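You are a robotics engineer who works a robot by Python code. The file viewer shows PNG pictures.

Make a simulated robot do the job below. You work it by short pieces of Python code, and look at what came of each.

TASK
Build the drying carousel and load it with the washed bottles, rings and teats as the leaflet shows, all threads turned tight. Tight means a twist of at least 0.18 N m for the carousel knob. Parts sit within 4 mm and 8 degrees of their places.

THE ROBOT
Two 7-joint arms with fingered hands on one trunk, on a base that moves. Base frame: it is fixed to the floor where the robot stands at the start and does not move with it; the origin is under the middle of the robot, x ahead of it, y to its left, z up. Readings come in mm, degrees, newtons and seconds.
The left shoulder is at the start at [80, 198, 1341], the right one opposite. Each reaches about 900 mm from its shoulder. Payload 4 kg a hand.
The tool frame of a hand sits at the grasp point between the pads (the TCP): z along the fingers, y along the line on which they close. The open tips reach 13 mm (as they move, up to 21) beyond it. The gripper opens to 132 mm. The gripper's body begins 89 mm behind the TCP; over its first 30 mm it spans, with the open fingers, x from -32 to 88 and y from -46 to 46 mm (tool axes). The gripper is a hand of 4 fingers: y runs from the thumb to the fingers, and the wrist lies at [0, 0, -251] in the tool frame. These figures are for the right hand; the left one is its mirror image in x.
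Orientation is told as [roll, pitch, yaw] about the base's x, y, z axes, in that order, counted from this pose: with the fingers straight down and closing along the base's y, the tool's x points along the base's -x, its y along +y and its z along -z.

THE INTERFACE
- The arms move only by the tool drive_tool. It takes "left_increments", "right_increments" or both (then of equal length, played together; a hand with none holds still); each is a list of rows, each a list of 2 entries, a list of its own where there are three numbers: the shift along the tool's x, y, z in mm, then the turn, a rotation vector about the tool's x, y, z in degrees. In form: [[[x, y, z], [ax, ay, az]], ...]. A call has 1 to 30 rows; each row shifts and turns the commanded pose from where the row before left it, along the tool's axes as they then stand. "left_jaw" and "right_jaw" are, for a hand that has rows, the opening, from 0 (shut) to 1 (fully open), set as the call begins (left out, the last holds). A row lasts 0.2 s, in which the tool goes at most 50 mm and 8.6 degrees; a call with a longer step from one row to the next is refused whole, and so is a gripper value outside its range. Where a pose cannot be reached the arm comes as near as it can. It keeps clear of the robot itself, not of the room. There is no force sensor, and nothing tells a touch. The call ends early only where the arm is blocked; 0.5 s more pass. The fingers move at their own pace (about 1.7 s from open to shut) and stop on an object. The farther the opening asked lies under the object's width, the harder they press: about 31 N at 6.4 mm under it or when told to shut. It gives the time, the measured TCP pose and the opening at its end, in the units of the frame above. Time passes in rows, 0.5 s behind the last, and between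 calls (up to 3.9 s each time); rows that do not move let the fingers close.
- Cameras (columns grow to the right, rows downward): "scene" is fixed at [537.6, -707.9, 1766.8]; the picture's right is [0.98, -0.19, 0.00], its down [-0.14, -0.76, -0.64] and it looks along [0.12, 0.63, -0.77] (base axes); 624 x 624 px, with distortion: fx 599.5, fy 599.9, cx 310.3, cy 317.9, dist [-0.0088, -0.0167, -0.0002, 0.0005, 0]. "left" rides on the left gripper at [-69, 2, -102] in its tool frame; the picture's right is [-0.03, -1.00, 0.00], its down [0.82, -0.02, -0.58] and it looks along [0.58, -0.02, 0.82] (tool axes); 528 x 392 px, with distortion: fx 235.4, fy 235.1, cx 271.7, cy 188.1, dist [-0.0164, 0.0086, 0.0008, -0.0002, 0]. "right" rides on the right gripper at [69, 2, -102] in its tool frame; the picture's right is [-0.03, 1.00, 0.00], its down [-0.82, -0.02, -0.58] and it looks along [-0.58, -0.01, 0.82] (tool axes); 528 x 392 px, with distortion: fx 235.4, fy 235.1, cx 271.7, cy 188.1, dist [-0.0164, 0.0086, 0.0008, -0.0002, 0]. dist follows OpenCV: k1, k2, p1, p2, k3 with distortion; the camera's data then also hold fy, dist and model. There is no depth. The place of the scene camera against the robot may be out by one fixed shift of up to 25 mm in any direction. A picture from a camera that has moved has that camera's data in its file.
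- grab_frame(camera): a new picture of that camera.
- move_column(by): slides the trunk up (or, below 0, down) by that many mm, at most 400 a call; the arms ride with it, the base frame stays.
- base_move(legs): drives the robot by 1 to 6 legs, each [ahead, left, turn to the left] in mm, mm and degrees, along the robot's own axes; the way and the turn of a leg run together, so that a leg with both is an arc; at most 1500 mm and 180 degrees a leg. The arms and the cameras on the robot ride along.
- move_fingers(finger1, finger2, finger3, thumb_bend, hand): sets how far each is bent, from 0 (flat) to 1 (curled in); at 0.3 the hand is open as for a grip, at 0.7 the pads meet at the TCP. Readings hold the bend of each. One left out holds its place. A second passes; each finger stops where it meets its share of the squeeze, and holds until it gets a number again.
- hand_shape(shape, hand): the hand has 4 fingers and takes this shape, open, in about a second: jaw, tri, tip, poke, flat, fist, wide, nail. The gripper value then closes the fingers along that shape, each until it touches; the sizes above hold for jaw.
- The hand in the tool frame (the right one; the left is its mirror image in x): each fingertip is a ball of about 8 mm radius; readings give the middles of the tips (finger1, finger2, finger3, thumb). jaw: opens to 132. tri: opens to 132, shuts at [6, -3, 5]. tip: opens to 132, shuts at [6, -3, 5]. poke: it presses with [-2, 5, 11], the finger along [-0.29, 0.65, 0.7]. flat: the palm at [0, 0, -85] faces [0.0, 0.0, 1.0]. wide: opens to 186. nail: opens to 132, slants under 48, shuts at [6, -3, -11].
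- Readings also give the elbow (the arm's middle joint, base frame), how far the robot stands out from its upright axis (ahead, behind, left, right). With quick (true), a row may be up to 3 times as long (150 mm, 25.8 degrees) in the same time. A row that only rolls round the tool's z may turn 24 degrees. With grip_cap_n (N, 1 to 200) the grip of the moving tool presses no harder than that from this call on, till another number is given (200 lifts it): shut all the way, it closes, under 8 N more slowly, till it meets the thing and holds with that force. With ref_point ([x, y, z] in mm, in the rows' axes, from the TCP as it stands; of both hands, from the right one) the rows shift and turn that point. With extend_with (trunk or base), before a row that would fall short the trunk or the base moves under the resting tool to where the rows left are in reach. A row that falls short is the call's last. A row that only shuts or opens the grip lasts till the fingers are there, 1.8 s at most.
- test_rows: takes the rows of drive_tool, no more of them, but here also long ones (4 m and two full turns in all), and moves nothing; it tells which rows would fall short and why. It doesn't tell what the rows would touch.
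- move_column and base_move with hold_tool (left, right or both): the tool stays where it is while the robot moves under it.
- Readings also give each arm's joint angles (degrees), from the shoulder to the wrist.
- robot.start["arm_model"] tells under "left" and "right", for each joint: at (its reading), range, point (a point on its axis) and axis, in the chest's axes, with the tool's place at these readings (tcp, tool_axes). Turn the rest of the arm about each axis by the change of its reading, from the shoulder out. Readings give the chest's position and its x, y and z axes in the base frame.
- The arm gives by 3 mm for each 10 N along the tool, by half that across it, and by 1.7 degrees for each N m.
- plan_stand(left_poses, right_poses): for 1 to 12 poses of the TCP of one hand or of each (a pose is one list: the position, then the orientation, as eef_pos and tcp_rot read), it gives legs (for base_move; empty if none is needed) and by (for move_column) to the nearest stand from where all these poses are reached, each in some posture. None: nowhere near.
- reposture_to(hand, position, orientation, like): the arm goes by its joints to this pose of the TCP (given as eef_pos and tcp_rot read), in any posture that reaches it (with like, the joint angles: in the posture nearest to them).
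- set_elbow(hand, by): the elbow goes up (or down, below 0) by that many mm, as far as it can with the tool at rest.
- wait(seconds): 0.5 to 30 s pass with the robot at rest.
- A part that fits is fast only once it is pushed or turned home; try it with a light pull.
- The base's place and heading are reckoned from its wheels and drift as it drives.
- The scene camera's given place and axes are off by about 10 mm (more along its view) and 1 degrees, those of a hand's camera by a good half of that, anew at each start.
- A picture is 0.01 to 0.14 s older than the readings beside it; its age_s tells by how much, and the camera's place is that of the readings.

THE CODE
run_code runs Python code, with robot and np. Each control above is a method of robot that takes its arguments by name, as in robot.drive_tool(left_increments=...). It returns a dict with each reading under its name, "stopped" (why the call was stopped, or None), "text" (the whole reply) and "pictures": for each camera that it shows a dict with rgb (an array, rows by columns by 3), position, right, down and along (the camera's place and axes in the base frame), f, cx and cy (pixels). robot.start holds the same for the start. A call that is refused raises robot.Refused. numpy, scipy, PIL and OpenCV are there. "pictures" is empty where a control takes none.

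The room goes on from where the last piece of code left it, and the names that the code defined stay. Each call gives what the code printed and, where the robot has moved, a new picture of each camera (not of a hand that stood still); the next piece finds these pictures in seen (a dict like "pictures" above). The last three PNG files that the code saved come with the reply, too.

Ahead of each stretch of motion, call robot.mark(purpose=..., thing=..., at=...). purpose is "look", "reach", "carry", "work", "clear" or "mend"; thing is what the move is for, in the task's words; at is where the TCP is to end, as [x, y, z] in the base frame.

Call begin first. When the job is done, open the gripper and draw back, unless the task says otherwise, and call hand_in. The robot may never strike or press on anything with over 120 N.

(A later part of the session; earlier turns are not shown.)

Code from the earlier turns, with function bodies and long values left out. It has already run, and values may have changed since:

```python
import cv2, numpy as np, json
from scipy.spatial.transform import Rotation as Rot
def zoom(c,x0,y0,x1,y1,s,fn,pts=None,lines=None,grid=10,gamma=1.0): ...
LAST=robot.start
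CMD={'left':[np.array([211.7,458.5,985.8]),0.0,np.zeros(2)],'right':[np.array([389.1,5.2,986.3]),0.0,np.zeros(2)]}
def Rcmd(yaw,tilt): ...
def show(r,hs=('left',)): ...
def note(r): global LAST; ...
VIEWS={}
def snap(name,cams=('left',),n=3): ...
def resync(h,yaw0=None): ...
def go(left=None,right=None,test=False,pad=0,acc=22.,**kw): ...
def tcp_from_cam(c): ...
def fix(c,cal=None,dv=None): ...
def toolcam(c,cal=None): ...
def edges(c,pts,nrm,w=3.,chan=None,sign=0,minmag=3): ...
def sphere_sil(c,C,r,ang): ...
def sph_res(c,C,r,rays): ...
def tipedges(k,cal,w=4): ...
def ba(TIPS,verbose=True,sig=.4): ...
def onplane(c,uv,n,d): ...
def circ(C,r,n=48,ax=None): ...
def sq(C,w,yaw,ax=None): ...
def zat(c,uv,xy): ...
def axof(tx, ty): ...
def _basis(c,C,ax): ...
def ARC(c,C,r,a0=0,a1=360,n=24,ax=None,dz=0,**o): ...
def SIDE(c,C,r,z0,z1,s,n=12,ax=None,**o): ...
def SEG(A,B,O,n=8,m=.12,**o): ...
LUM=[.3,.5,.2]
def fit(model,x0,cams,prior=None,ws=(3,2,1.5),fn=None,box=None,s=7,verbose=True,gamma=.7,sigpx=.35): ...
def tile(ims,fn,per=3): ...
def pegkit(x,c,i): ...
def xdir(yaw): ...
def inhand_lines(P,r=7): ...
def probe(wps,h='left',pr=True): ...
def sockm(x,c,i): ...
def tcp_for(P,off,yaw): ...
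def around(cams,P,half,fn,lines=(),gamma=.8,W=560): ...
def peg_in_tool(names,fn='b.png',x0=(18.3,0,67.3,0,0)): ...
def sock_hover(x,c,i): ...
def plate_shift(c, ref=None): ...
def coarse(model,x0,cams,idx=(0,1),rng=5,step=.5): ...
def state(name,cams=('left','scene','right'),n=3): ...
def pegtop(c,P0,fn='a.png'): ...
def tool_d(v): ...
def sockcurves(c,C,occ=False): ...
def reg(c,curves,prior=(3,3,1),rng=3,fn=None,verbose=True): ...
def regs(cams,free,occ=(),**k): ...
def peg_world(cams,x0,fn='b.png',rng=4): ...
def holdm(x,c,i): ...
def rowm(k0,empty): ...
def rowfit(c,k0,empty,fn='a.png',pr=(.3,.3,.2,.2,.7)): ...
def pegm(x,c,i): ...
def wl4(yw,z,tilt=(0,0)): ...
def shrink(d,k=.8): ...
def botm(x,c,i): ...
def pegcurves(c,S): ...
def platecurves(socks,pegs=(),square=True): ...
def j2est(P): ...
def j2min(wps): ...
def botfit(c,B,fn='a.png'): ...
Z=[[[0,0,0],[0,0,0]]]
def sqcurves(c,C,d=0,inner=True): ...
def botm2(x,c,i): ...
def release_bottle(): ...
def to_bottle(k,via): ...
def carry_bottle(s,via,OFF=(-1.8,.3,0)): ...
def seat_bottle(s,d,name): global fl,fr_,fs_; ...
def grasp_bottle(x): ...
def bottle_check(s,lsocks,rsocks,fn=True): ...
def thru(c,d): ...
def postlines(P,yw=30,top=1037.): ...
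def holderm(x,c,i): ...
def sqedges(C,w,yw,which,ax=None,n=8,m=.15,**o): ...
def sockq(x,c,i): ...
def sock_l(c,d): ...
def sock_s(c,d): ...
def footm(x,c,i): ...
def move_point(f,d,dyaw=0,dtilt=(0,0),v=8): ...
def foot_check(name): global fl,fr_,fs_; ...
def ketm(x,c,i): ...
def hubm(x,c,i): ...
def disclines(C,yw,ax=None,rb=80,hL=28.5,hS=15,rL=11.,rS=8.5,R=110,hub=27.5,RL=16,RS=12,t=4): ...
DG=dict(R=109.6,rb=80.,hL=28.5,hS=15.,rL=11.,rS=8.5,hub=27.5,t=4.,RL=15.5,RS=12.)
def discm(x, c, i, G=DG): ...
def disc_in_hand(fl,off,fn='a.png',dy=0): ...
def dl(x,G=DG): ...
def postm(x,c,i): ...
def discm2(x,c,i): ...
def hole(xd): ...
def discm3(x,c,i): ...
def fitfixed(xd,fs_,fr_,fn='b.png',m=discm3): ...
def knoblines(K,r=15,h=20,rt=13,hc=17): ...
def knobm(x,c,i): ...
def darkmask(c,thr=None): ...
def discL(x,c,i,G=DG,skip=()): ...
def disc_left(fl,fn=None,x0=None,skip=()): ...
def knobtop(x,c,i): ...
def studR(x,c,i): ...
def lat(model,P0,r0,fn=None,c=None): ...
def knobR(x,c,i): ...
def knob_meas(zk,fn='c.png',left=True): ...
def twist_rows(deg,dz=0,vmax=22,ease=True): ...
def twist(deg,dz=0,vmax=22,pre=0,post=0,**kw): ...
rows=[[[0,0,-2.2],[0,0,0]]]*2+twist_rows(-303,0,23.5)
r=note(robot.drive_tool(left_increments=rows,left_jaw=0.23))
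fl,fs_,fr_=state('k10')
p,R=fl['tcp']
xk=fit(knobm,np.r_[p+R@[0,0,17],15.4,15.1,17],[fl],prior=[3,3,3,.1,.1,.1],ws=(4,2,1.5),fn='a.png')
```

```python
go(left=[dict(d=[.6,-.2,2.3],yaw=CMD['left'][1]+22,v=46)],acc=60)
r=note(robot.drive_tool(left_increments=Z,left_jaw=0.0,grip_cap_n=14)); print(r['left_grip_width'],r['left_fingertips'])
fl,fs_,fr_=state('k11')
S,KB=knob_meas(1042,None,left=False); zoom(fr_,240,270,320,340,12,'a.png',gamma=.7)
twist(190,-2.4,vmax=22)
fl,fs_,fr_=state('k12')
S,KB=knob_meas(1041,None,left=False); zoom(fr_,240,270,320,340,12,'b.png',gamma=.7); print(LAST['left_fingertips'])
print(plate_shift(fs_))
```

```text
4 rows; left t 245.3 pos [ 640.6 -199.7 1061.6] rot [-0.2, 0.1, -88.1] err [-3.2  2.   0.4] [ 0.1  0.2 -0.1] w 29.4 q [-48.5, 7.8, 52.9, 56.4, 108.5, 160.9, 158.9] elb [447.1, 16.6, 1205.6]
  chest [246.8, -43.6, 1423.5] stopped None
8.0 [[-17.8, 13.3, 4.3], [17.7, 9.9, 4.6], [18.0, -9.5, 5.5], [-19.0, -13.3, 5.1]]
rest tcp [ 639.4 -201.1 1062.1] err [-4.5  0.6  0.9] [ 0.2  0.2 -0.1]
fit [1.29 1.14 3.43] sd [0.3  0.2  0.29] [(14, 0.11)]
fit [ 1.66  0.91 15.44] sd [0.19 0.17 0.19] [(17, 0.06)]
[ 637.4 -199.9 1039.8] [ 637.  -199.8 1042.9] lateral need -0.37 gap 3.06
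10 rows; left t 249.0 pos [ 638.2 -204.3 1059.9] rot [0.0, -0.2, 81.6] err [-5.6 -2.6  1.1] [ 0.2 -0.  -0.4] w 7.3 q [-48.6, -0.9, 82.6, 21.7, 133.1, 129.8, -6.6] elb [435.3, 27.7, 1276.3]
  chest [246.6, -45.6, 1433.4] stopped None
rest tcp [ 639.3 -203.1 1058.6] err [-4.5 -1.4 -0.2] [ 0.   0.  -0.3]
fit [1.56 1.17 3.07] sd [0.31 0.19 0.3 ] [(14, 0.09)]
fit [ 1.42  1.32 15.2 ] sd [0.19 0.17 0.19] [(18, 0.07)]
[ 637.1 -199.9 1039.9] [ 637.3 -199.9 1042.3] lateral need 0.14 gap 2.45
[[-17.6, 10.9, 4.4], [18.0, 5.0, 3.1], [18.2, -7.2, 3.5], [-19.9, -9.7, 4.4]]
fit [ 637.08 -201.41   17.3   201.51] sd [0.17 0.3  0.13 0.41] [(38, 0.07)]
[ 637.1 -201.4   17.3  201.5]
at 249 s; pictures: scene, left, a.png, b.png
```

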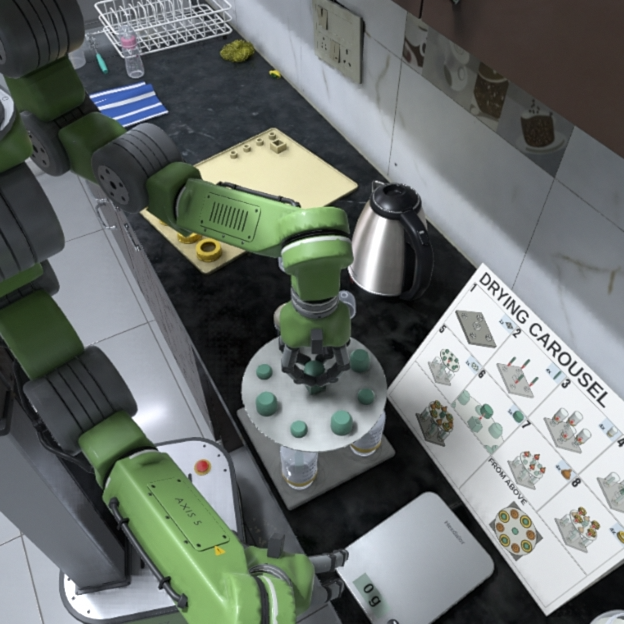

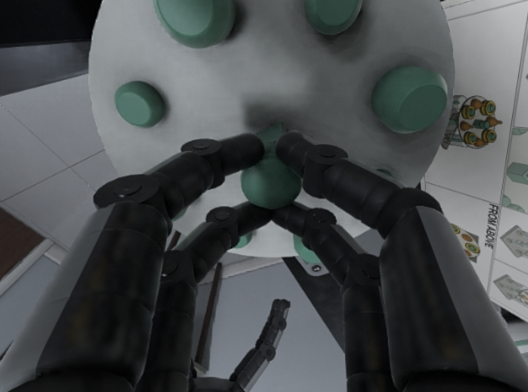

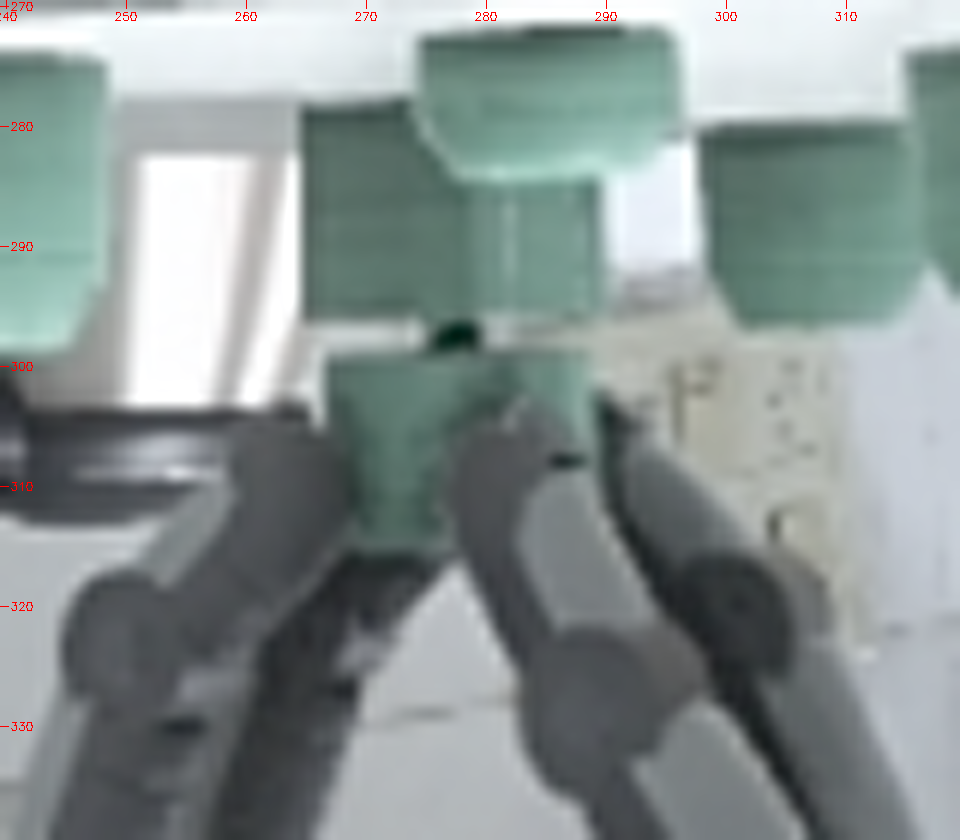

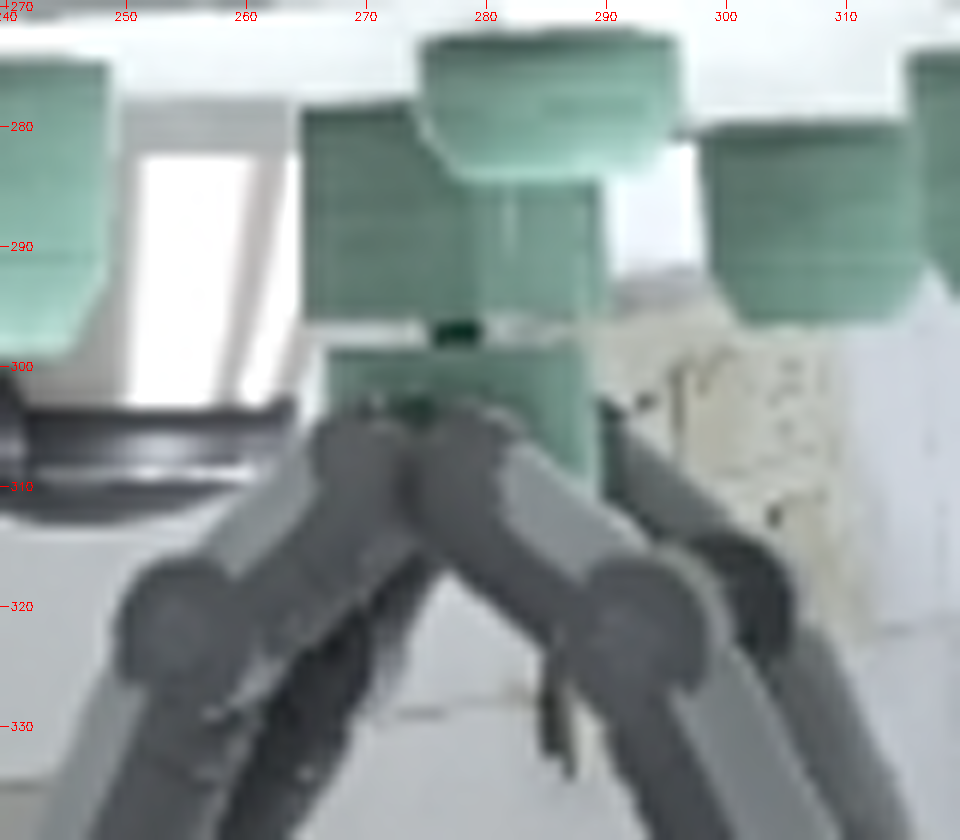

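```python
twist(158,-0.5,vmax=23.5)
fl,fs_,fr_=state('k13')
S,KB=knob_meas(1041.5,None,left=False); zoom(fr_,240,270,320,340,12,'a.png',gamma=.7); print(LAST['left_fingertips'])
print(plate_shift(fs_))
```

```text
8 rows; left t 251.1 pos [ 639.8 -200.6 1059.6] rot [0.3, 0.3, -76.2] err [-4.1  1.1  1.3] [ 0.4 -0.2 -0.2] w 7.2 q [-48.7, -0.3, 87.9, 14.9, 133.6, 128.5, -163.7] elb [435.9, 29.6, 1282.0]
  chest [245.9, -45.1, 1420.3] stopped None
rest tcp [ 641.2 -200.5 1060.4] err [-2.6  1.2  2.1] [ 0.3 -0.2 -0.2]
fit [ 0.11 -0.39  3.52] sd [0.28 0.4  0.28] [(17, 0.28)]
fit [-0.65 -1.05 15.27] sd [0.2  0.31 0.2 ] [(18, 0.19)]
[ 638.5 -200.4 1038.3] [ 639.2 -200.6 1040.5] lateral need 0.75 gap 2.14
[[-17.6, 10.9, 4.4], [18.0, 5.0, 3.1], [18.2, -7.2, 3.5], [-19.9, -9.7, 4.4]]
fit [ 637.02 -201.44   17.34  201.35] sd [0.17 0.29 0.13 0.4 ] [(41, 0.06)]
[ 637.  -201.4   17.3  201.3]
at 251 s; pictures: scene, right, left, a.png
```

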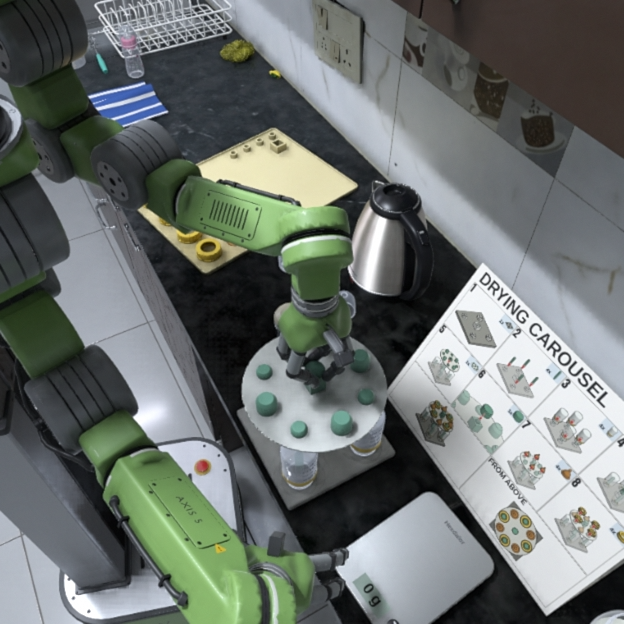

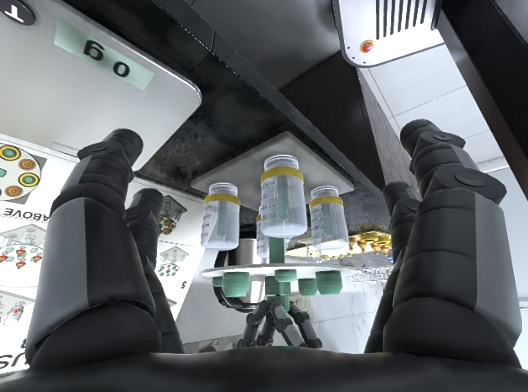

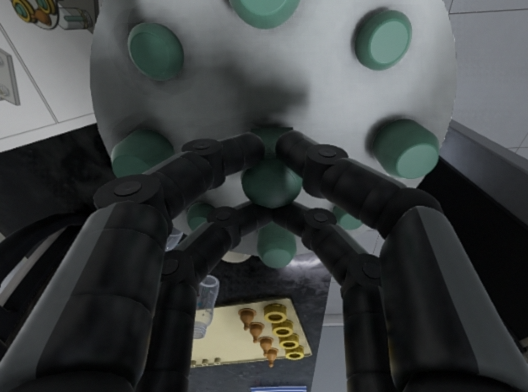

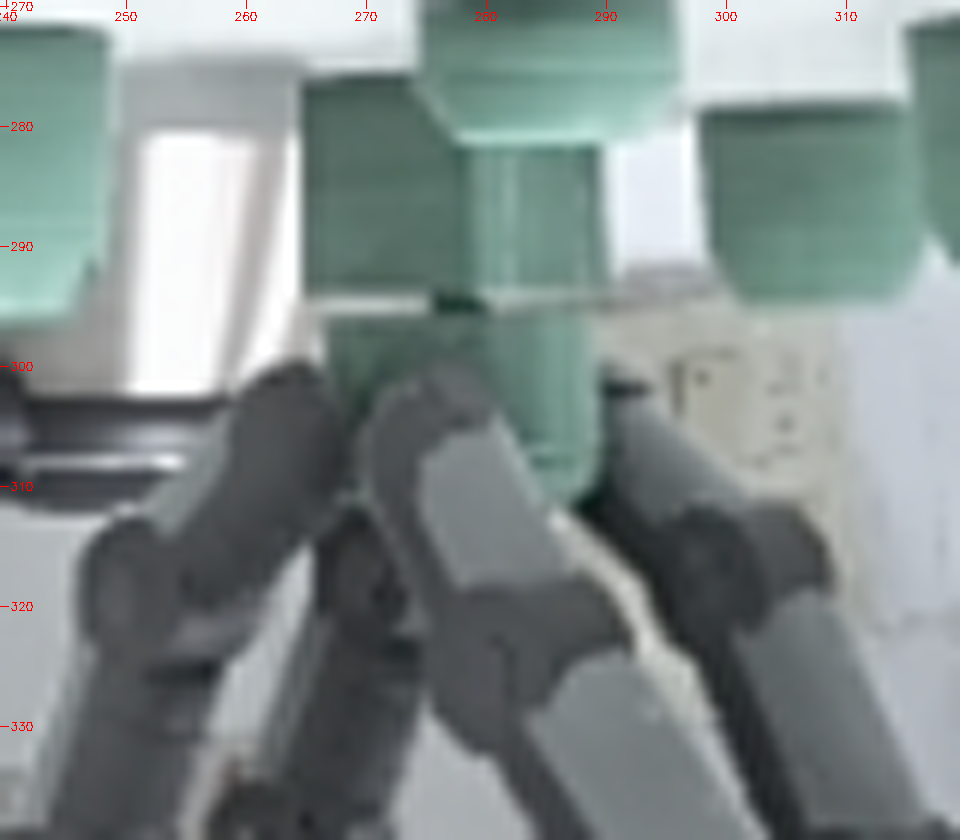

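```python
def gap_int(c,us=(268,274),show_=False):
    im=c['rgb'].astype(float); pr=im[286:306,us[0]:us[1]+1,0].mean(1)   # red channel: green parts dark, wall light
    L=(im[286:306,us[0]:us[1]+1]@np.array([.3,.59,.11])).mean(1)
    i=5+L[5:16].argmax(); a=L[i-5:i-3].mean(); b=L[i+4:i+6].mean() if i+6<=len(L) else L[-1]
    base=np.r_[[a]*3,(a+b)/2,[b]*3]; return L[i-3:i+4].round(),round(a),round(b),round(float((L[i-3:i+4]-base).sum()/(200-(a+b)/2)*1.33),2)
for k in('k9','k10','k11','k12','k13'): print(k,gap_int(VIEWS[k+'_r']))
def windback(deg,dz=0.,d=(0,0)):
    R=Rcmd(*CMD['left'][1:]); s=R.T@np.array([d[0],d[1],dz]); 
    rows=[[[float(v) for v in s],[0,0,0]]]+twist_rows(-deg,0,23.9)
    r=note(robot.drive_tool(left_increments=rows,left_jaw=0.21)); CMD['left'][0]=CMD['left'][0]+[d[0],d[1],dz]; CMD['left'][1]+=deg; show(r)
    if r['stopped']: raise RuntimeError(r['text'])
windback(352,1.8)
fl,fs_,fr_=state('k14'); print(gap_int(fr_))
S,KB=knob_meas(1041,None,left=False); zoom(fr_,240,270,320,340,12,'b.png',gamma=.7)
p,R=fl['tcp']; xk=fit(knobm,np.r_[p+R@[0,0,18],15.4,15.1,17],[fl],prior=[3,3,3,.1,.1,.1],ws=(4,2,1.5)); print('knob bottom in tool',R.T@(xk[:3]-p))
```

```text
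k9 (array([ 71.,  82., 144., 177., 154.,  63.,  55.]), 77, 44, 3.08)
k10 (array([ 73.,  67.,  93., 168., 168., 121.,  77.]), 74, 74, 2.63)
k11 (array([ 75.,  68.,  97., 166., 164., 107.,  77.]), 77, 77, 2.33)
k12 (array([ 78.,  77.,  99., 164., 154.,  75.,  74.]), 80, 71, 2.06)
k13 (array([ 67.,  63., 102., 163.,  88.,  62.,  61.]), 72, 54, 1.61)
left t 254.9 pos [ 639.9 -202.  1061.9] rot [0.1, 0.4, -83.8] err [-4.  -0.3  1.8] [ 0.4 -0.1  0.2] w 29.9 q [-48.6, 7.2, 54.4, 55.0, 110.1, 159.0, 165.1] elb [446.9, 15.2, 1209.8]
  chest [247.0, -44.0, 1424.2] stopped None
rest tcp [ 638.5 -200.2 1061.5] err [-5.3  1.5  1.4] [ 0.3 -0.1  0.3]
(array([ 71.,  66., 106., 179., 134.,  81.,  81.]), 75, 81, 1.87)
fit [-1.1  -1.35  3.53] sd [0.35 0.2  0.33] [(12, 0.06)]
fit [-0.7  -1.59 15.43] sd [0.18 0.16 0.17] [(18, 0.05)]
[ 639.6 -200.8 1037.4] [ 639.3 -200.6 1039.4] lateral need -0.4 gap 2.06
fit [ 638.24 -200.88 1041.44   15.41   15.08   17.  ] sd [0.12 0.57 0.73 0.1  0.1  0.1 ] [(18, 0.19)]
knob bottom in tool [-0.8 -0.4 20. ]
at 255 s; pictures: scene, left, b.png
```

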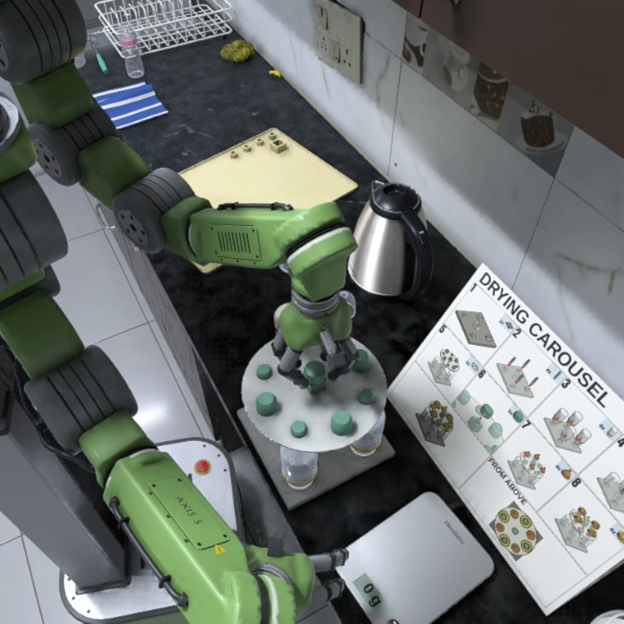

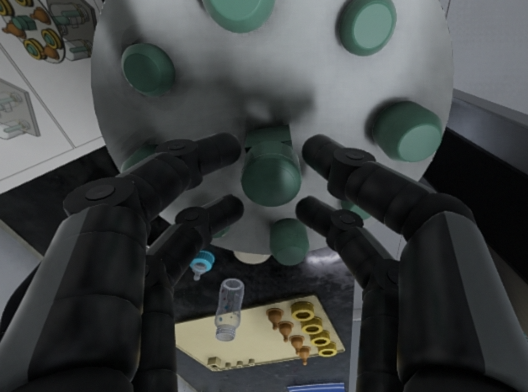

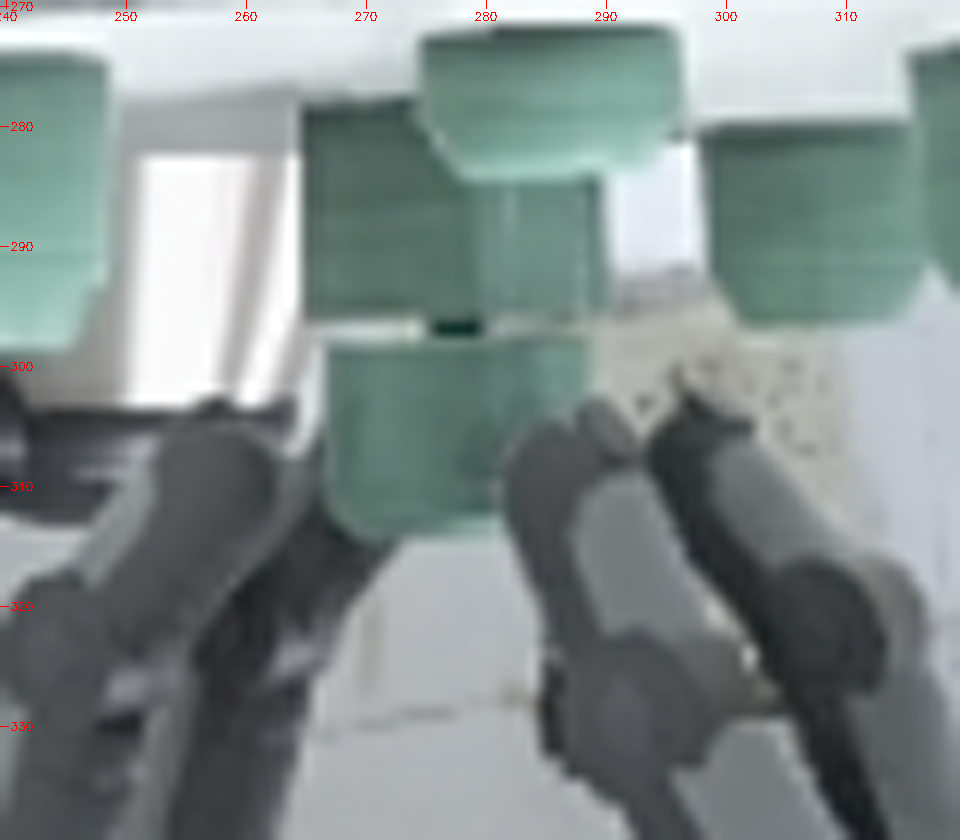

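```python
def regrip(d):
    R=Rcmd(*CMD['left'][1:]); s=R.T@np.array(d,float)
    note(robot.drive_tool(left_increments=[[[float(v) for v in s],[0,0,0]]])); CMD['left'][0]=CMD['left'][0]+d
    r=note(robot.drive_tool(left_increments=Z,left_jaw=0.0)); print(r['left_grip_width'],r['left_fingertips'])
regrip([0,0,-3.])
twist(235,-1.2,vmax=23.5)
fl,fs_,fr_=state('k15'); print(gap_int(fr_))
zoom(fr_,240,270,320,340,12,'b.png',gamma=.7); print(LAST['left_fingertips'])
print(plate_shift(fs_))
```

```text
11.9 [[-18.4, 12.2, 5.3], [18.6, 10.9, 5.3], [17.5, -11.6, 5.4], [-18.2, -13.5, 5.1]]
11 rows; left t 259.3 pos [ 638.3 -201.6 1055.7] rot [0.2, 0.1, 40.5] err [-5.6  0.1 -0.2] [ 0.1  0.2 -0.5] w 9.7 q [-48.6, -0.7, 82.6, 21.5, 133.1, 130.0, -47.9] elb [435.0, 26.7, 1270.8]
  chest [244.9, -44.7, 1428.5] stopped None
rest tcp [ 638.8 -201.2 1056.4] err [-5.1  0.5  0.5] [ 0.1  0.3 -0.4]
(array([ 73.,  69., 100., 170.,  80.,  75.,  79.]), 77, 75, 1.23)
[[-18.7, 11.3, 4.9], [18.7, 6.7, 3.0], [18.1, -7.1, 4.4], [-18.8, -11.7, 3.7]]
fit [ 637.06 -201.37   17.33  201.31] sd [0.17 0.3  0.13 0.4 ] [(37, 0.06)]
[ 637.1 -201.4   17.3  201.3]
at 259 s; pictures: scene, left, b.png
```

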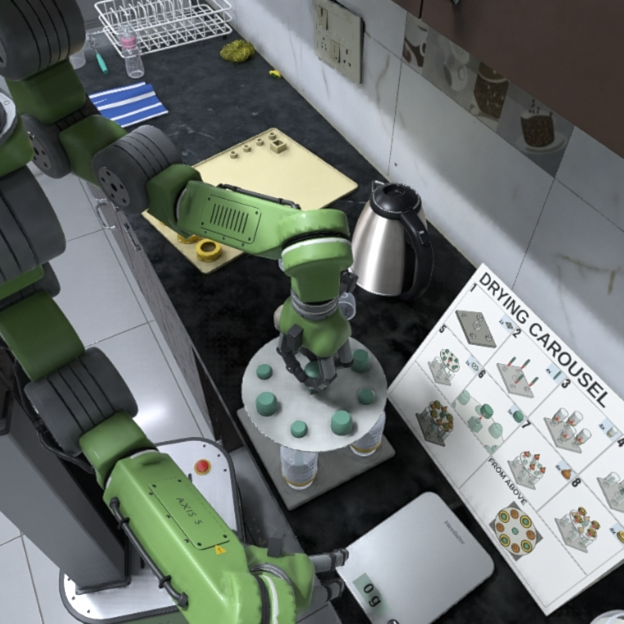

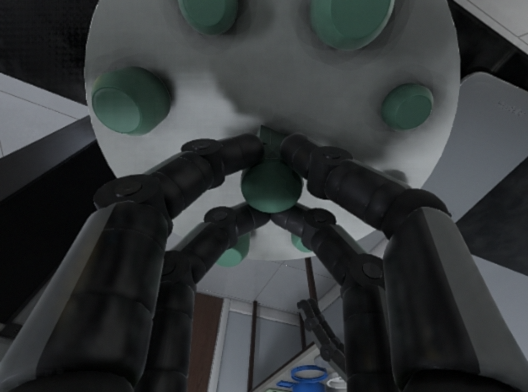

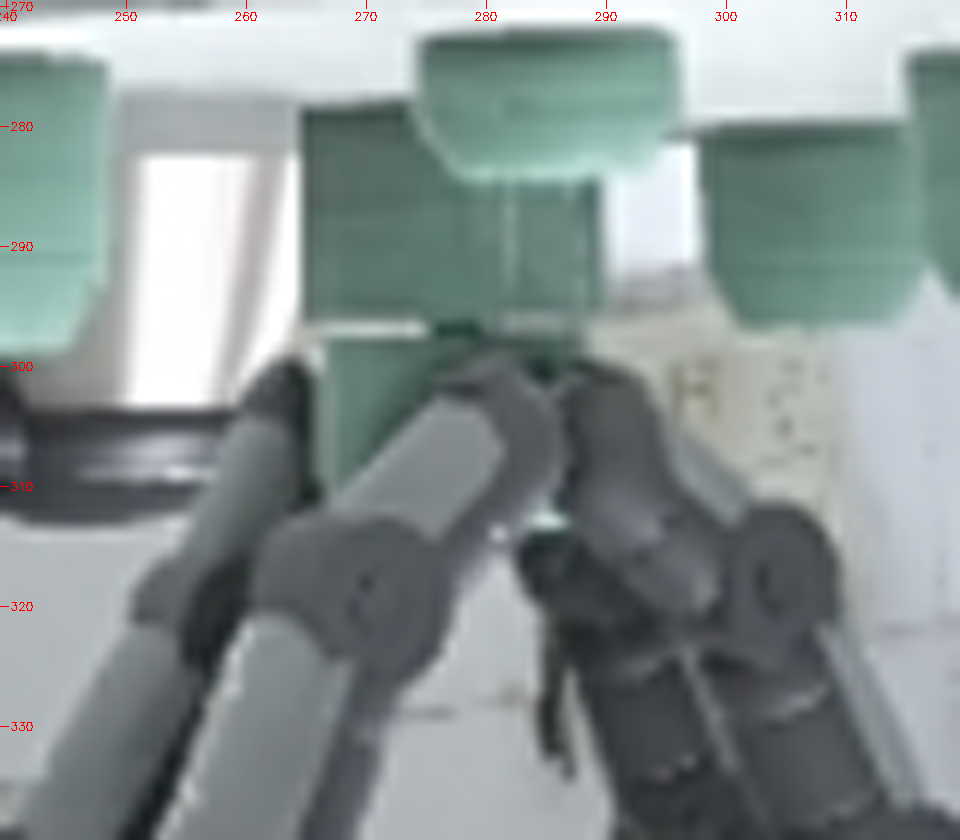

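```python
twist(117,-.4,vmax=23.5)
fl,fs_,fr_=state('k16'); print(gap_int(fr_))
zoom(fr_,240,270,320,340,12,'b.png',gamma=.7); print(LAST['left_fingertips'])
print(plate_shift(fs_))
```

```text
6 rows; left t 261.0 pos [ 639.6 -200.9 1056. ] rot [0.4, 0.5, -76.1] err [-4.2  0.8  0.5] [ 0.6 -0.3 -0.1] w 9.3 q [-48.8, -0.7, 86.8, 16.6, 133.2, 128.9, -163.8] elb [435.4, 28.5, 1278.0]
  chest [246.9, -45.7, 1418.2] stopped None
rest tcp [ 640.5 -201.2 1056.1] err [-3.4  0.5  0.6] [ 0.4 -0.3 -0.1]
(array([61., 59., 74., 87., 60., 54., 52.]), 62, 53, 0.4)
[[-17.6, 11.7, 3.8], [18.7, 6.7, 3.0], [18.1, -7.1, 4.4], [-18.8, -11.7, 3.7]]
fit [ 637.07 -201.53   17.34  201.17] sd [0.21 0.36 0.14 0.52] [(36, 0.07)]
[ 637.1 -201.5   17.3  201.2]
at 261 s; pictures: scene, left, b.png
```

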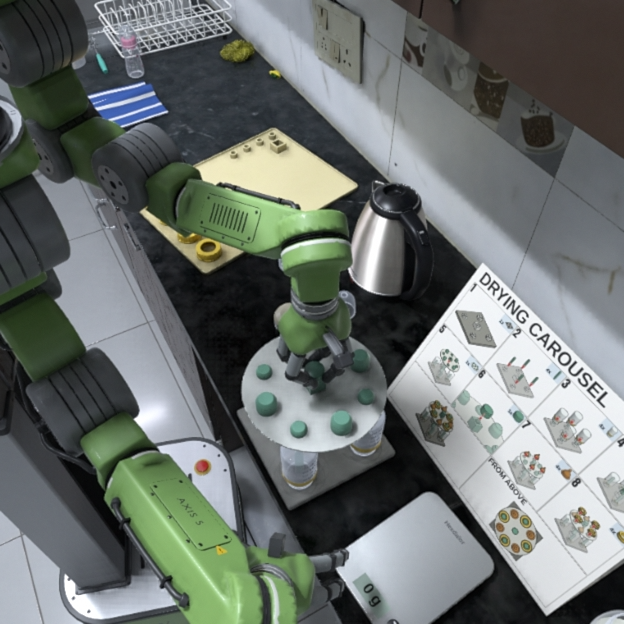

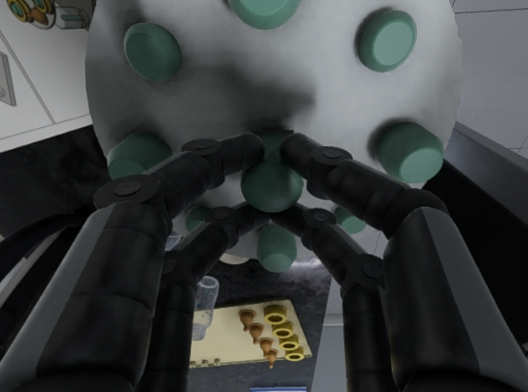

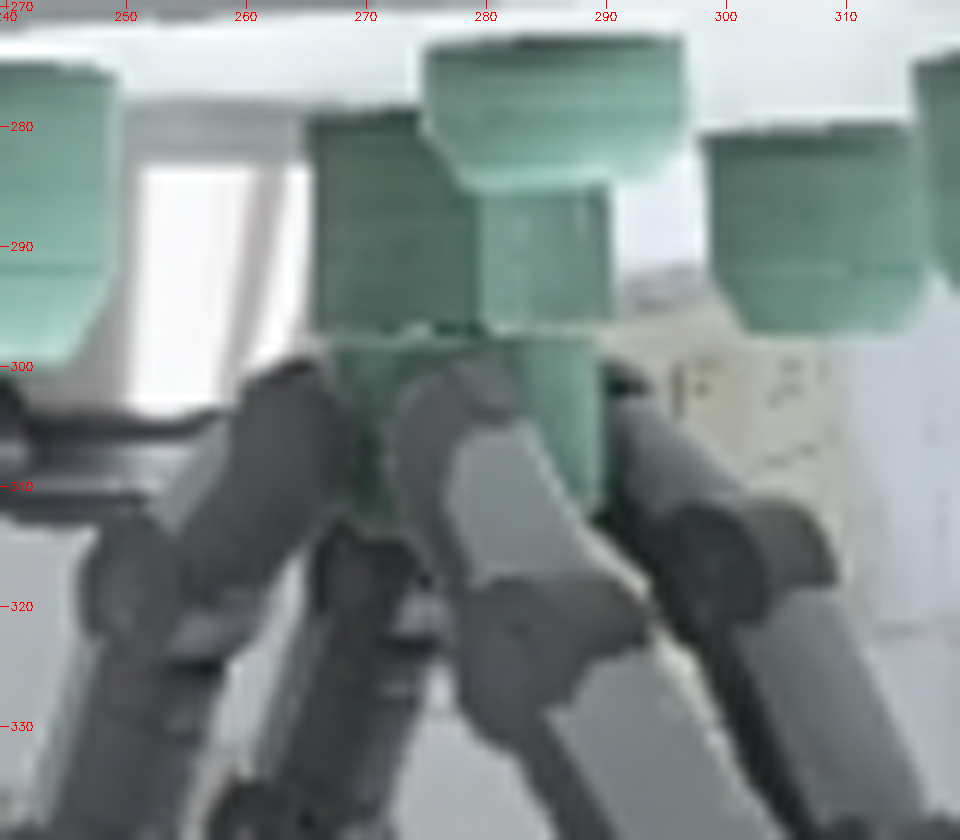

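```python
windback(352,0.6)
fl,fs_,fr_=state('k17'); print(gap_int(fr_))
zoom(fr_,240,270,320,340,12,'b.png',gamma=.7)
p,R=fl['tcp']; xk=fit(knobm,np.r_[p+R@[0,0,17],15.4,15.1,17],[fl],prior=[3,3,3,.1,.1,.1],ws=(4,2,1.5)); print('knob bottom in tool',R.T@(xk[:3]-p))
zoom(fl,220,120,320,230,9,'a.png',gamma=.55)
def discS(x,c,i):
    G=dict(DG); G['R']*=1.008; G['rb']*=1.008; G['t']=3.5
    ax=Rot.from_rotvec([x[4],x[5],0],degrees=True).as_matrix(); C=np.array(x[:3])-ax[:,2]*G['hub']; out=[]
    out+=[ARC(c,C,G['R'],-85,85,50,ax=ax,dz=0,chan=LUM,sign=-1,mag=10,minin=110),ARC(c,C,G['R'],95,265,40,ax=ax,dz=G['t'],chan=LUM,sign=-1,mag=10,minin=110)]
    for k in range(8):
        a=np.radians(x[3]+45*k); P=C+ax@(G['rb']*np.array([np.cos(a),np.sin(a),0])); r=G['RL'] if k%2==0 else G['RS']
        out.append(ARC(c,P,r,-85,85,12,ax=ax,dz=G['t'],chan=LUM,sign=1,mag=10,minout=90))
    return out
def disc_scene(c,x0=None,fn=None,verbose=False):
    x0=np.r_[638.2,-200.3,1038.8,17.4,-.6,0] if x0 is None else np.array(x0)
    return fit(discS,x0,[c],prior=[5,5,.05,8,.05,.05],ws=(3,2,1.2),fn=fn,verbose=verbose)
for k in ('k0','k7','k9','k13','k14','k15','k16','k17'): print(k,disc_scene(fix(VIEWS[k+'_s']))[[0,1,3]].round(2).tolist())
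```

```text
left t 265.7 pos [ 640.3 -202.2 1056.5] rot [-0.1, 0.0, -83.6] err [-3.6 -0.5  0.4] [-0.   0.1  0.4] w 29.2 q [-48.5, 8.8, 48.8, 59.4, 110.0, 159.4, 164.8] elb [448.0, 14.3, 1205.4]
  chest [246.9, -43.4, 1428.4] stopped None
rest tcp [ 640.6 -202.6 1057.6] err [-3.3 -0.9  1.5] [ 0.1 -0.   0.3]
(array([68., 63., 70., 76., 75., 73., 72.]), 72, 72, -0.05)
fit [ 639.73 -202.05 1040.47   15.43   15.07   17.  ] sd [0.12 0.55 0.68 0.1  0.09 0.1 ] [(20, 0.2)]
knob bottom in tool [ 0.6 -0.8 17.2]
k0 [638.23, -200.93, 17.43]
k7 [638.14, -200.81, 17.52]
k9 [638.15, -200.89, 17.51]
k13 [638.35, -201.12, 17.48]
k14 [638.27, -200.93, 17.48]
k15 [638.5, -200.76, 17.51]
k16 [638.11, -201.0, 17.5]
k17 [638.27, -200.91, 17.49]
at 266 s; pictures: scene, left, b.png, a.png
```

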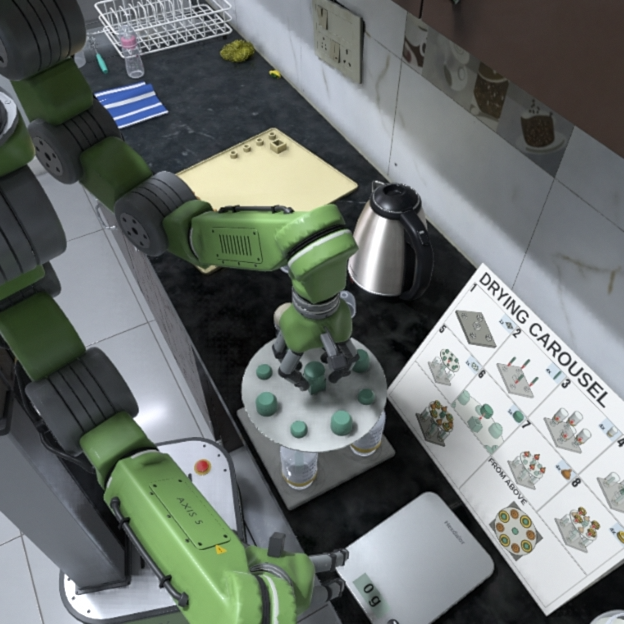

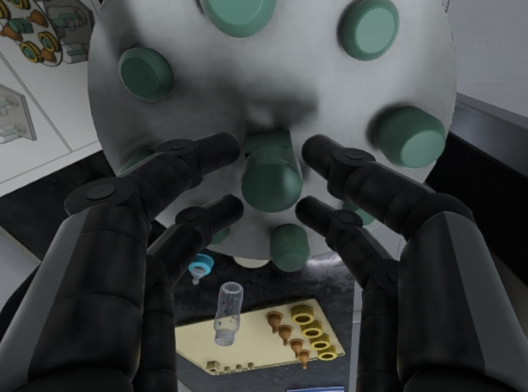

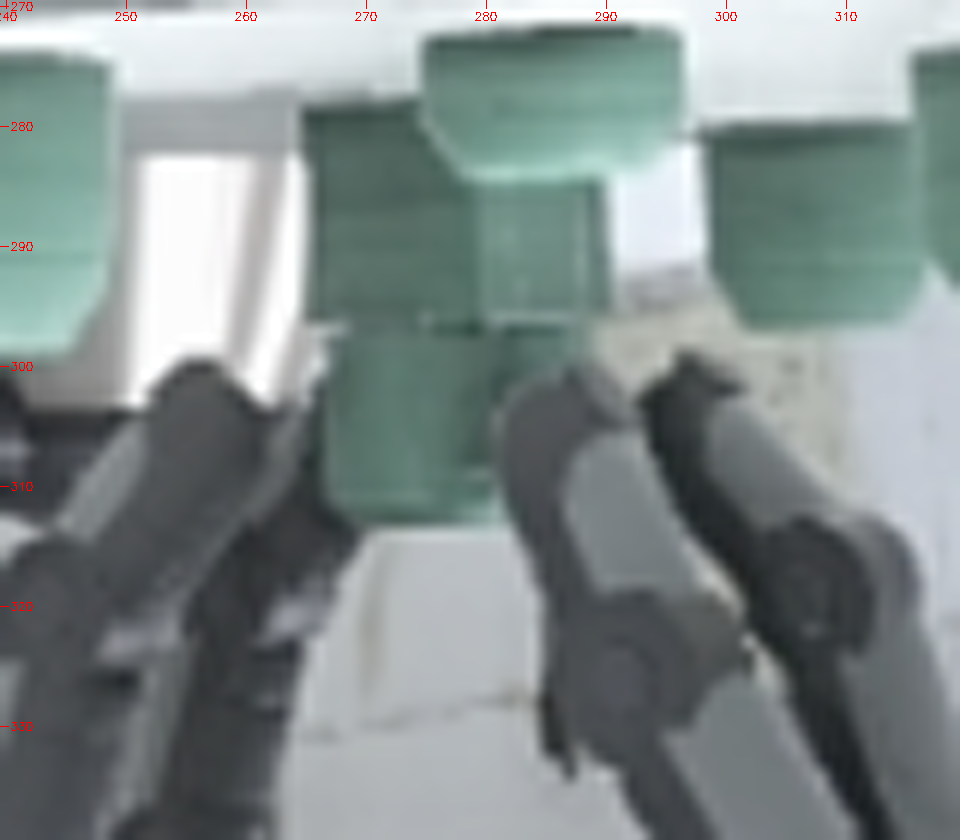

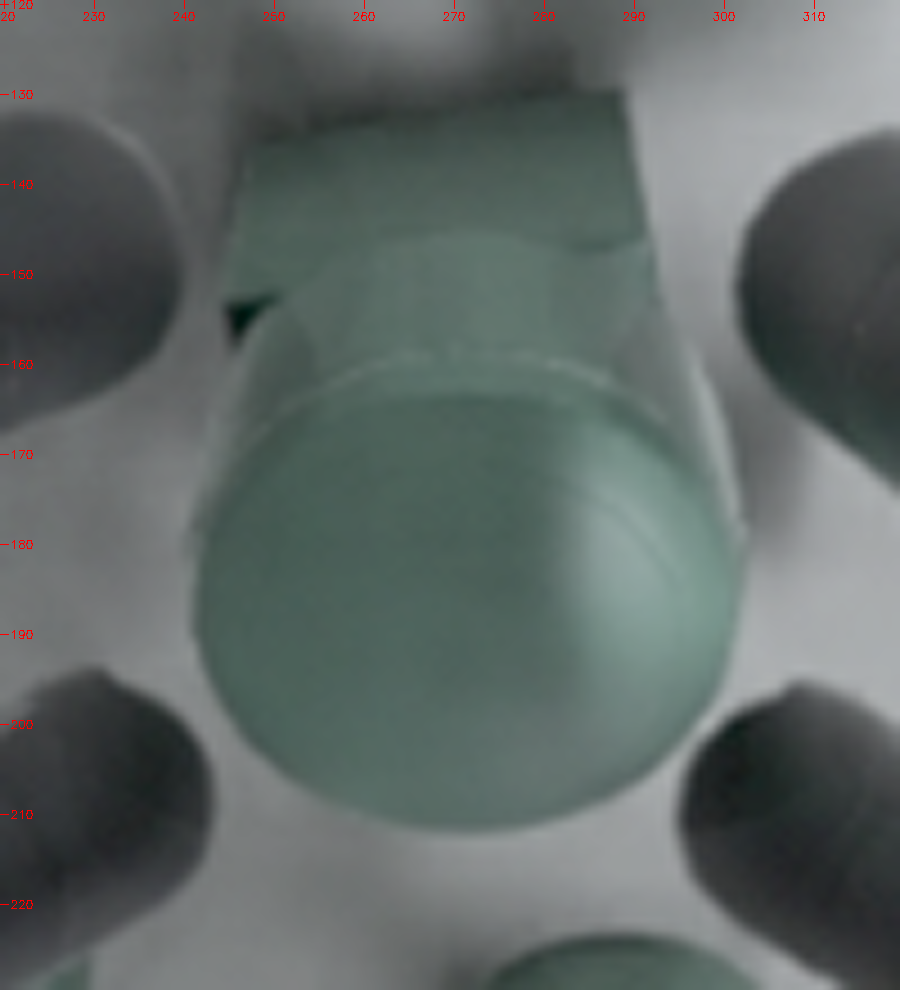

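```python
r=note(robot.drive_tool(left_increments=Z,left_jaw=0.0)); print(r['left_grip_width'],r['left_fingertips'])
def mon(tag):
    global fl,fs_,fr_
    cs=snap(tag,('left','scene','right'),2); p,R=tcp_from_cam(cs[0]); e=Rot.from_matrix(R@Rcmd(*CMD['left'][1:]).T).as_rotvec(degrees=True)
    fl,fs_,fr_=[fix(c) for c in cs]; fl['tcp']=(p,R)
    d=disc_scene(fs_); print('   ',tag,'err',(p-CMD['left'][0]).round(1),'yawlag %.2f'%e[2],'disc',d[[0,1,3]].round(2).tolist(),'tips',LAST['left_fingertips']); return e[2],d[3]
tot=0
for i,(a,dz) in enumerate([(60,-2.)]+[(20,-.07)]*9):
    twist(a,dz,vmax=20); tot+=a
    lag,dy=mon('m%d'%i); print('    turned',tot)
    if abs(dy-17.49)>.35 or lag>.25: break
zoom(fr_,240,270,320,340,12,'b.png',gamma=.7)
```

```text
5.9 [[-17.2, 8.3, 5.4], [19.0, 11.3, 4.8], [17.6, -12.0, 4.5], [-18.6, -10.2, 4.9]]
4 rows; left t 268.6 pos [ 639.5 -203.2 1055.8] rot [0.0, 0.2, -144.3] err [-4.4 -1.5  1.7] [ 0.1 -0.2 -0.3] w 4.8 q [-48.7, 5.0, 58.5, 49.9, 118.1, 149.9, 112.5] elb [446.2, 20.1, 1218.8]
  chest [246.5, -45.3, 1429.0] stopped None
    m0 err [-4.3 -0.8  1.8] yawlag -0.30 disc [638.29, -200.58, 17.6] tips [[-17.6, 6.9, 4.6], [17.6, 8.8, 4.4], [18.1, -11.2, 4.4], [-19.6, -5.6, 2.9]]
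    turned 60
1 rows; left t 269.5 pos [ 639.2 -203.3 1055.7] rot [-0.1, 0.0, -164.5] err [-4.6 -1.6  1.7] [ 0.1  0.  -0.5] w 4.8 q [-48.7, 4.0, 61.6, 46.8, 120.3, 147.2, 94.5] elb [440.6, 21.5, 1228.6]
  chest [246.3, -45.2, 1429.0] stopped None
    m1 err [-4.5 -2.6  2.8] yawlag -0.52 disc [638.43, -200.77, 17.48] tips [[-17.6, 6.9, 4.6], [17.6, 8.8, 4.4], [18.1, -11.2, 4.4], [-19.6, -5.6, 2.9]]
    turned 80
1 rows; left t 270.2 pos [ 638.9 -203.5 1054.7] rot [0.0, 0.0, 175.7] err [-5.  -1.8  0.7] [ 0.   0.  -0.3] w 4.8 q [-48.7, 2.6, 65.0, 42.8, 123.7, 143.0, 78.2] elb [442.3, 22.9, 1235.7]
  chest [246.2, -45.4, 1433.8] stopped None
    m2 err [-4.8 -1.8  1.1] yawlag -0.17 disc [638.44, -200.74, 17.53] tips [[-17.6, 6.9, 4.6], [17.6, 8.8, 4.4], [18.1, -11.2, 4.4], [-19.6, -5.6, 2.9]]
    turned 100
1 rows; left t 270.8 pos [ 638.6 -203.2 1054.9] rot [-0.1, -0.3, 155.9] err [-5.2 -1.5  1. ] [ 0.2  0.2 -0.1] w 4.8 q [-48.7, 1.6, 68.2, 39.5, 125.4, 140.9, 59.8] elb [439.9, 20.9, 1242.3]
  chest [246.7, -45.7, 1433.7] stopped None
    m3 err [-5.5 -1.6  1.9] yawlag -0.20 disc [638.4, -200.71, 17.52] tips [[-17.6, 6.9, 4.6], [17.6, 8.8, 4.4], [18.1, -11.2, 4.4], [-19.6, -5.6, 2.9]]
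    turned 120
1 rows; left t 271.5 pos [ 639.4 -203.2 1054.2] rot [-0.1, 0.0, 135.5] err [-4.5 -1.5  0.4] [ 0.1 -0.1 -0.5] w 4.8 q [-48.6, 0.6, 71.0, 36.6, 127.1, 138.4, 41.3] elb [439.9, 25.4, 1245.7]
  chest [245.9, -47.5, 1432.5] stopped None
    m4 err [-5.8 -1.   1.8] yawlag -0.53 disc [638.5, -200.82, 17.48] tips [[-17.6, 6.9, 4.6], [17.6, 8.8, 4.4], [18.1, -11.2, 4.4], [-19.6, -5.6, 2.9]]
    turned 140
1 rows; left t 272.1 pos [ 639.2 -202.7 1054.2] rot [0.1, -0.1, 115.4] err [-4.6 -1.   0.5] [ 0.   0.1 -0.6] w 4.8 q [-48.5, 0.0, 73.7, 33.3, 128.8, 136.4, 22.6] elb [438.5, 25.2, 1253.1]
  chest [245.0, -45.3, 1434.0] stopped None
    m5 err [-5.8  0.5  1.6] yawlag -0.60 disc [638.36, -200.65, 17.52] tips [[-17.6, 6.9, 4.6], [17.6, 8.8, 4.4], [18.1, -11.2, 4.4], [-19.6, -5.6, 2.9]]
    turned 160
1 rows; left t 272.7 pos [ 638.6 -201.9 1055.7] rot [0.0, 0.0, 95.9] err [-5.2 -0.2  2. ] [ 0.   0.  -0.1] w 4.8 q [-48.5, -0.8, 77.9, 28.1, 131.3, 132.7, 5.5] elb [437.0, 30.6, 1264.5]
  chest [244.5, -45.2, 1434.0] stopped None
    m6 err [-5.4 -0.7  1.8] yawlag -0.28 disc [638.45, -200.69, 17.5] tips [[-17.6, 6.9, 4.6], [17.6, 8.8, 4.4], [18.1, -11.2, 4.4], [-19.6, -5.6, 2.9]]
    turned 180
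1 rows; left t 273.4 pos [ 638.9 -201.7 1055.7] rot [0.1, 0.0, 75.6] err [-5.   0.   2.1] [ 0.   0.1 -0.4] w 4.8 q [-48.5, -0.9, 80.1, 24.7, 132.6, 130.8, -13.4] elb [435.9, 28.9, 1268.9]
  chest [245.8, -44.5, 1432.3] stopped None
    m7 err [-4.7  0.9  1.9] yawlag -0.37 disc [638.54, -200.74, 17.57] tips [[-17.6, 6.9, 4.6], [17.6, 8.8, 4.4], [18.1, -11.2, 4.4], [-19.6, -5.6, 2.9]]
    turned 200
1 rows; left t 274.0 pos [ 639.7 -200.4 1055.4] rot [0.2, 0.0, 56.0] err [-4.1  1.3  1.9] [0.1 0.2 0. ] w 4.7 q [-48.6, -0.8, 82.1, 21.4, 133.6, 128.9, -31.9] elb [438.1, 27.3, 1275.2]
  chest [245.8, -44.0, 1432.3] stopped None
    m8 err [-4.7  0.4  1.9] yawlag -0.11 disc [638.49, -201.01, 17.29] tips [[-17.6, 6.9, 4.6], [17.6, 8.8, 4.4], [18.1, -11.2, 4.4], [-19.6, -5.6, 2.9]]
    turned 220
1 rows; left t 274.8 pos [ 640.1 -200.4 1055.2] rot [0.2, -0.2, 35.7] err [-3.8  1.3  1.7] [ 0.3 -0.  -0.3] w 4.7 q [-48.6, -0.4, 83.3, 19.3, 133.9, 128.5, -51.8] elb [435.6, 29.4, 1274.9]
  chest [246.3, -45.1, 1430.3] stopped None
    m9 err [-5.2  1.7  1.4] yawlag -0.23 disc [638.41, -201.0, 17.02] tips [[-17.6, 6.9, 4.6], [17.6, 8.8, 4.4], [18.1, -11.2, 4.4], [-19.9, -5.1, 3.1]]
    turned 240
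at 275 s; pictures: scene, left, b.png
```

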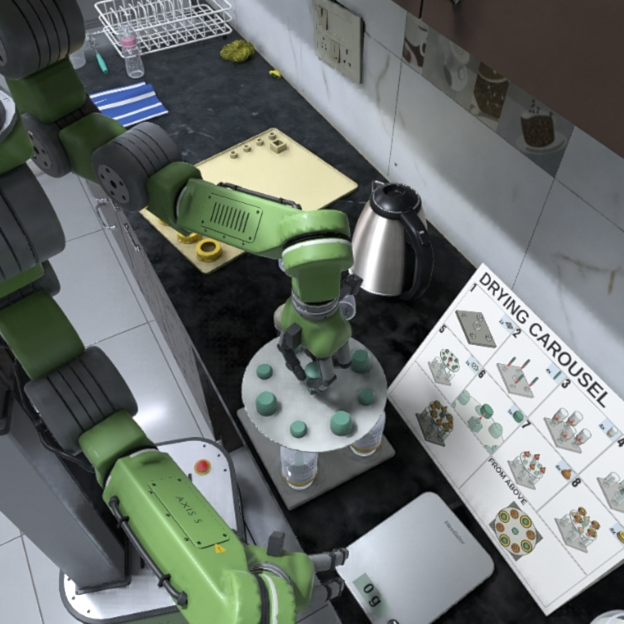

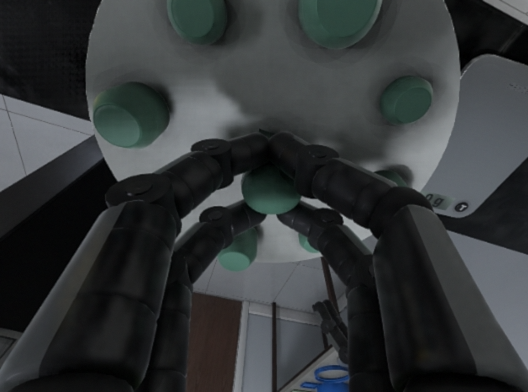

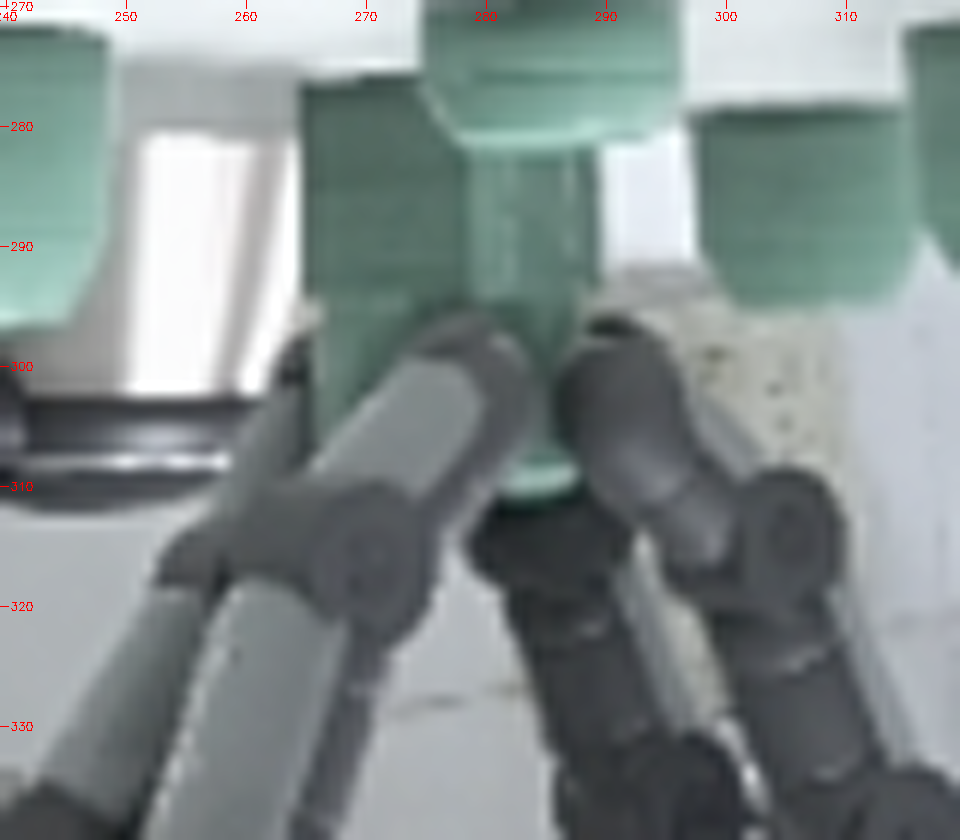

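```python
for k in ('m6','m7','m8','m9'): print(k,plate_shift(fix(VIEWS[k+'_s'])))
twist(15,-.05,vmax=8); tot+=15; lag,dy=mon('m10'); print(plate_shift(fs_))
tile([zoom(fix(VIEWS[k+'_l']),205,115,335,245,4,None,gamma=.5) for k in ('m7','m8','m9','m10')],'a.png')
```

```text
fit [ 637.07 -201.36   17.31  201.47] sd [0.17 0.3  0.13 0.41] [(42, 0.07)]
m6 [ 637.1 -201.4   17.3  201.5]
fit [ 637.07 -201.15   17.28  201.62] sd [0.16 0.27 0.13 0.37] [(40, 0.07)]
m7 [ 637.1 -201.2   17.3  201.6]
fit [ 637.   -201.27   17.35  201.43] sd [0.17 0.3  0.13 0.41] [(38, 0.07)]
m8 [ 637.  -201.3   17.3  201.4]
fit [ 636.96 -201.5    17.35  201.14] sd [0.2  0.34 0.14 0.44] [(35, 0.07)]
m9 [ 637.  -201.5   17.3  201.1]
3 rows; left t 275.6 pos [ 640.2 -200.4 1055.2] rot [0.5, 0.1, 21.1] err [-3.6  1.3  1.8] [0.4 0.3 0.1] w 4.5 q [-48.6, -0.1, 84.8, 16.7, 134.6, 127.3, -65.6] elb [436.2, 28.3, 1282.2]
  chest [247.3, -44.1, 1430.3] stopped None
    m10 err [-4.   1.3  0. ] yawlag 0.13 disc [638.46, -201.06, 16.74] tips [[-17.6, 6.9, 4.6], [17.6, 8.8, 4.4], [18.1, -11.2, 4.4], [-19.9, -5.1, 3.1]]
fit [ 636.98 -201.61   17.38  201.14] sd [0.18 0.32 0.13 0.45] [(39, 0.05)]
[ 637.  -201.6   17.4  201.1]
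at 276 s; pictures: scene, left, a.png
```

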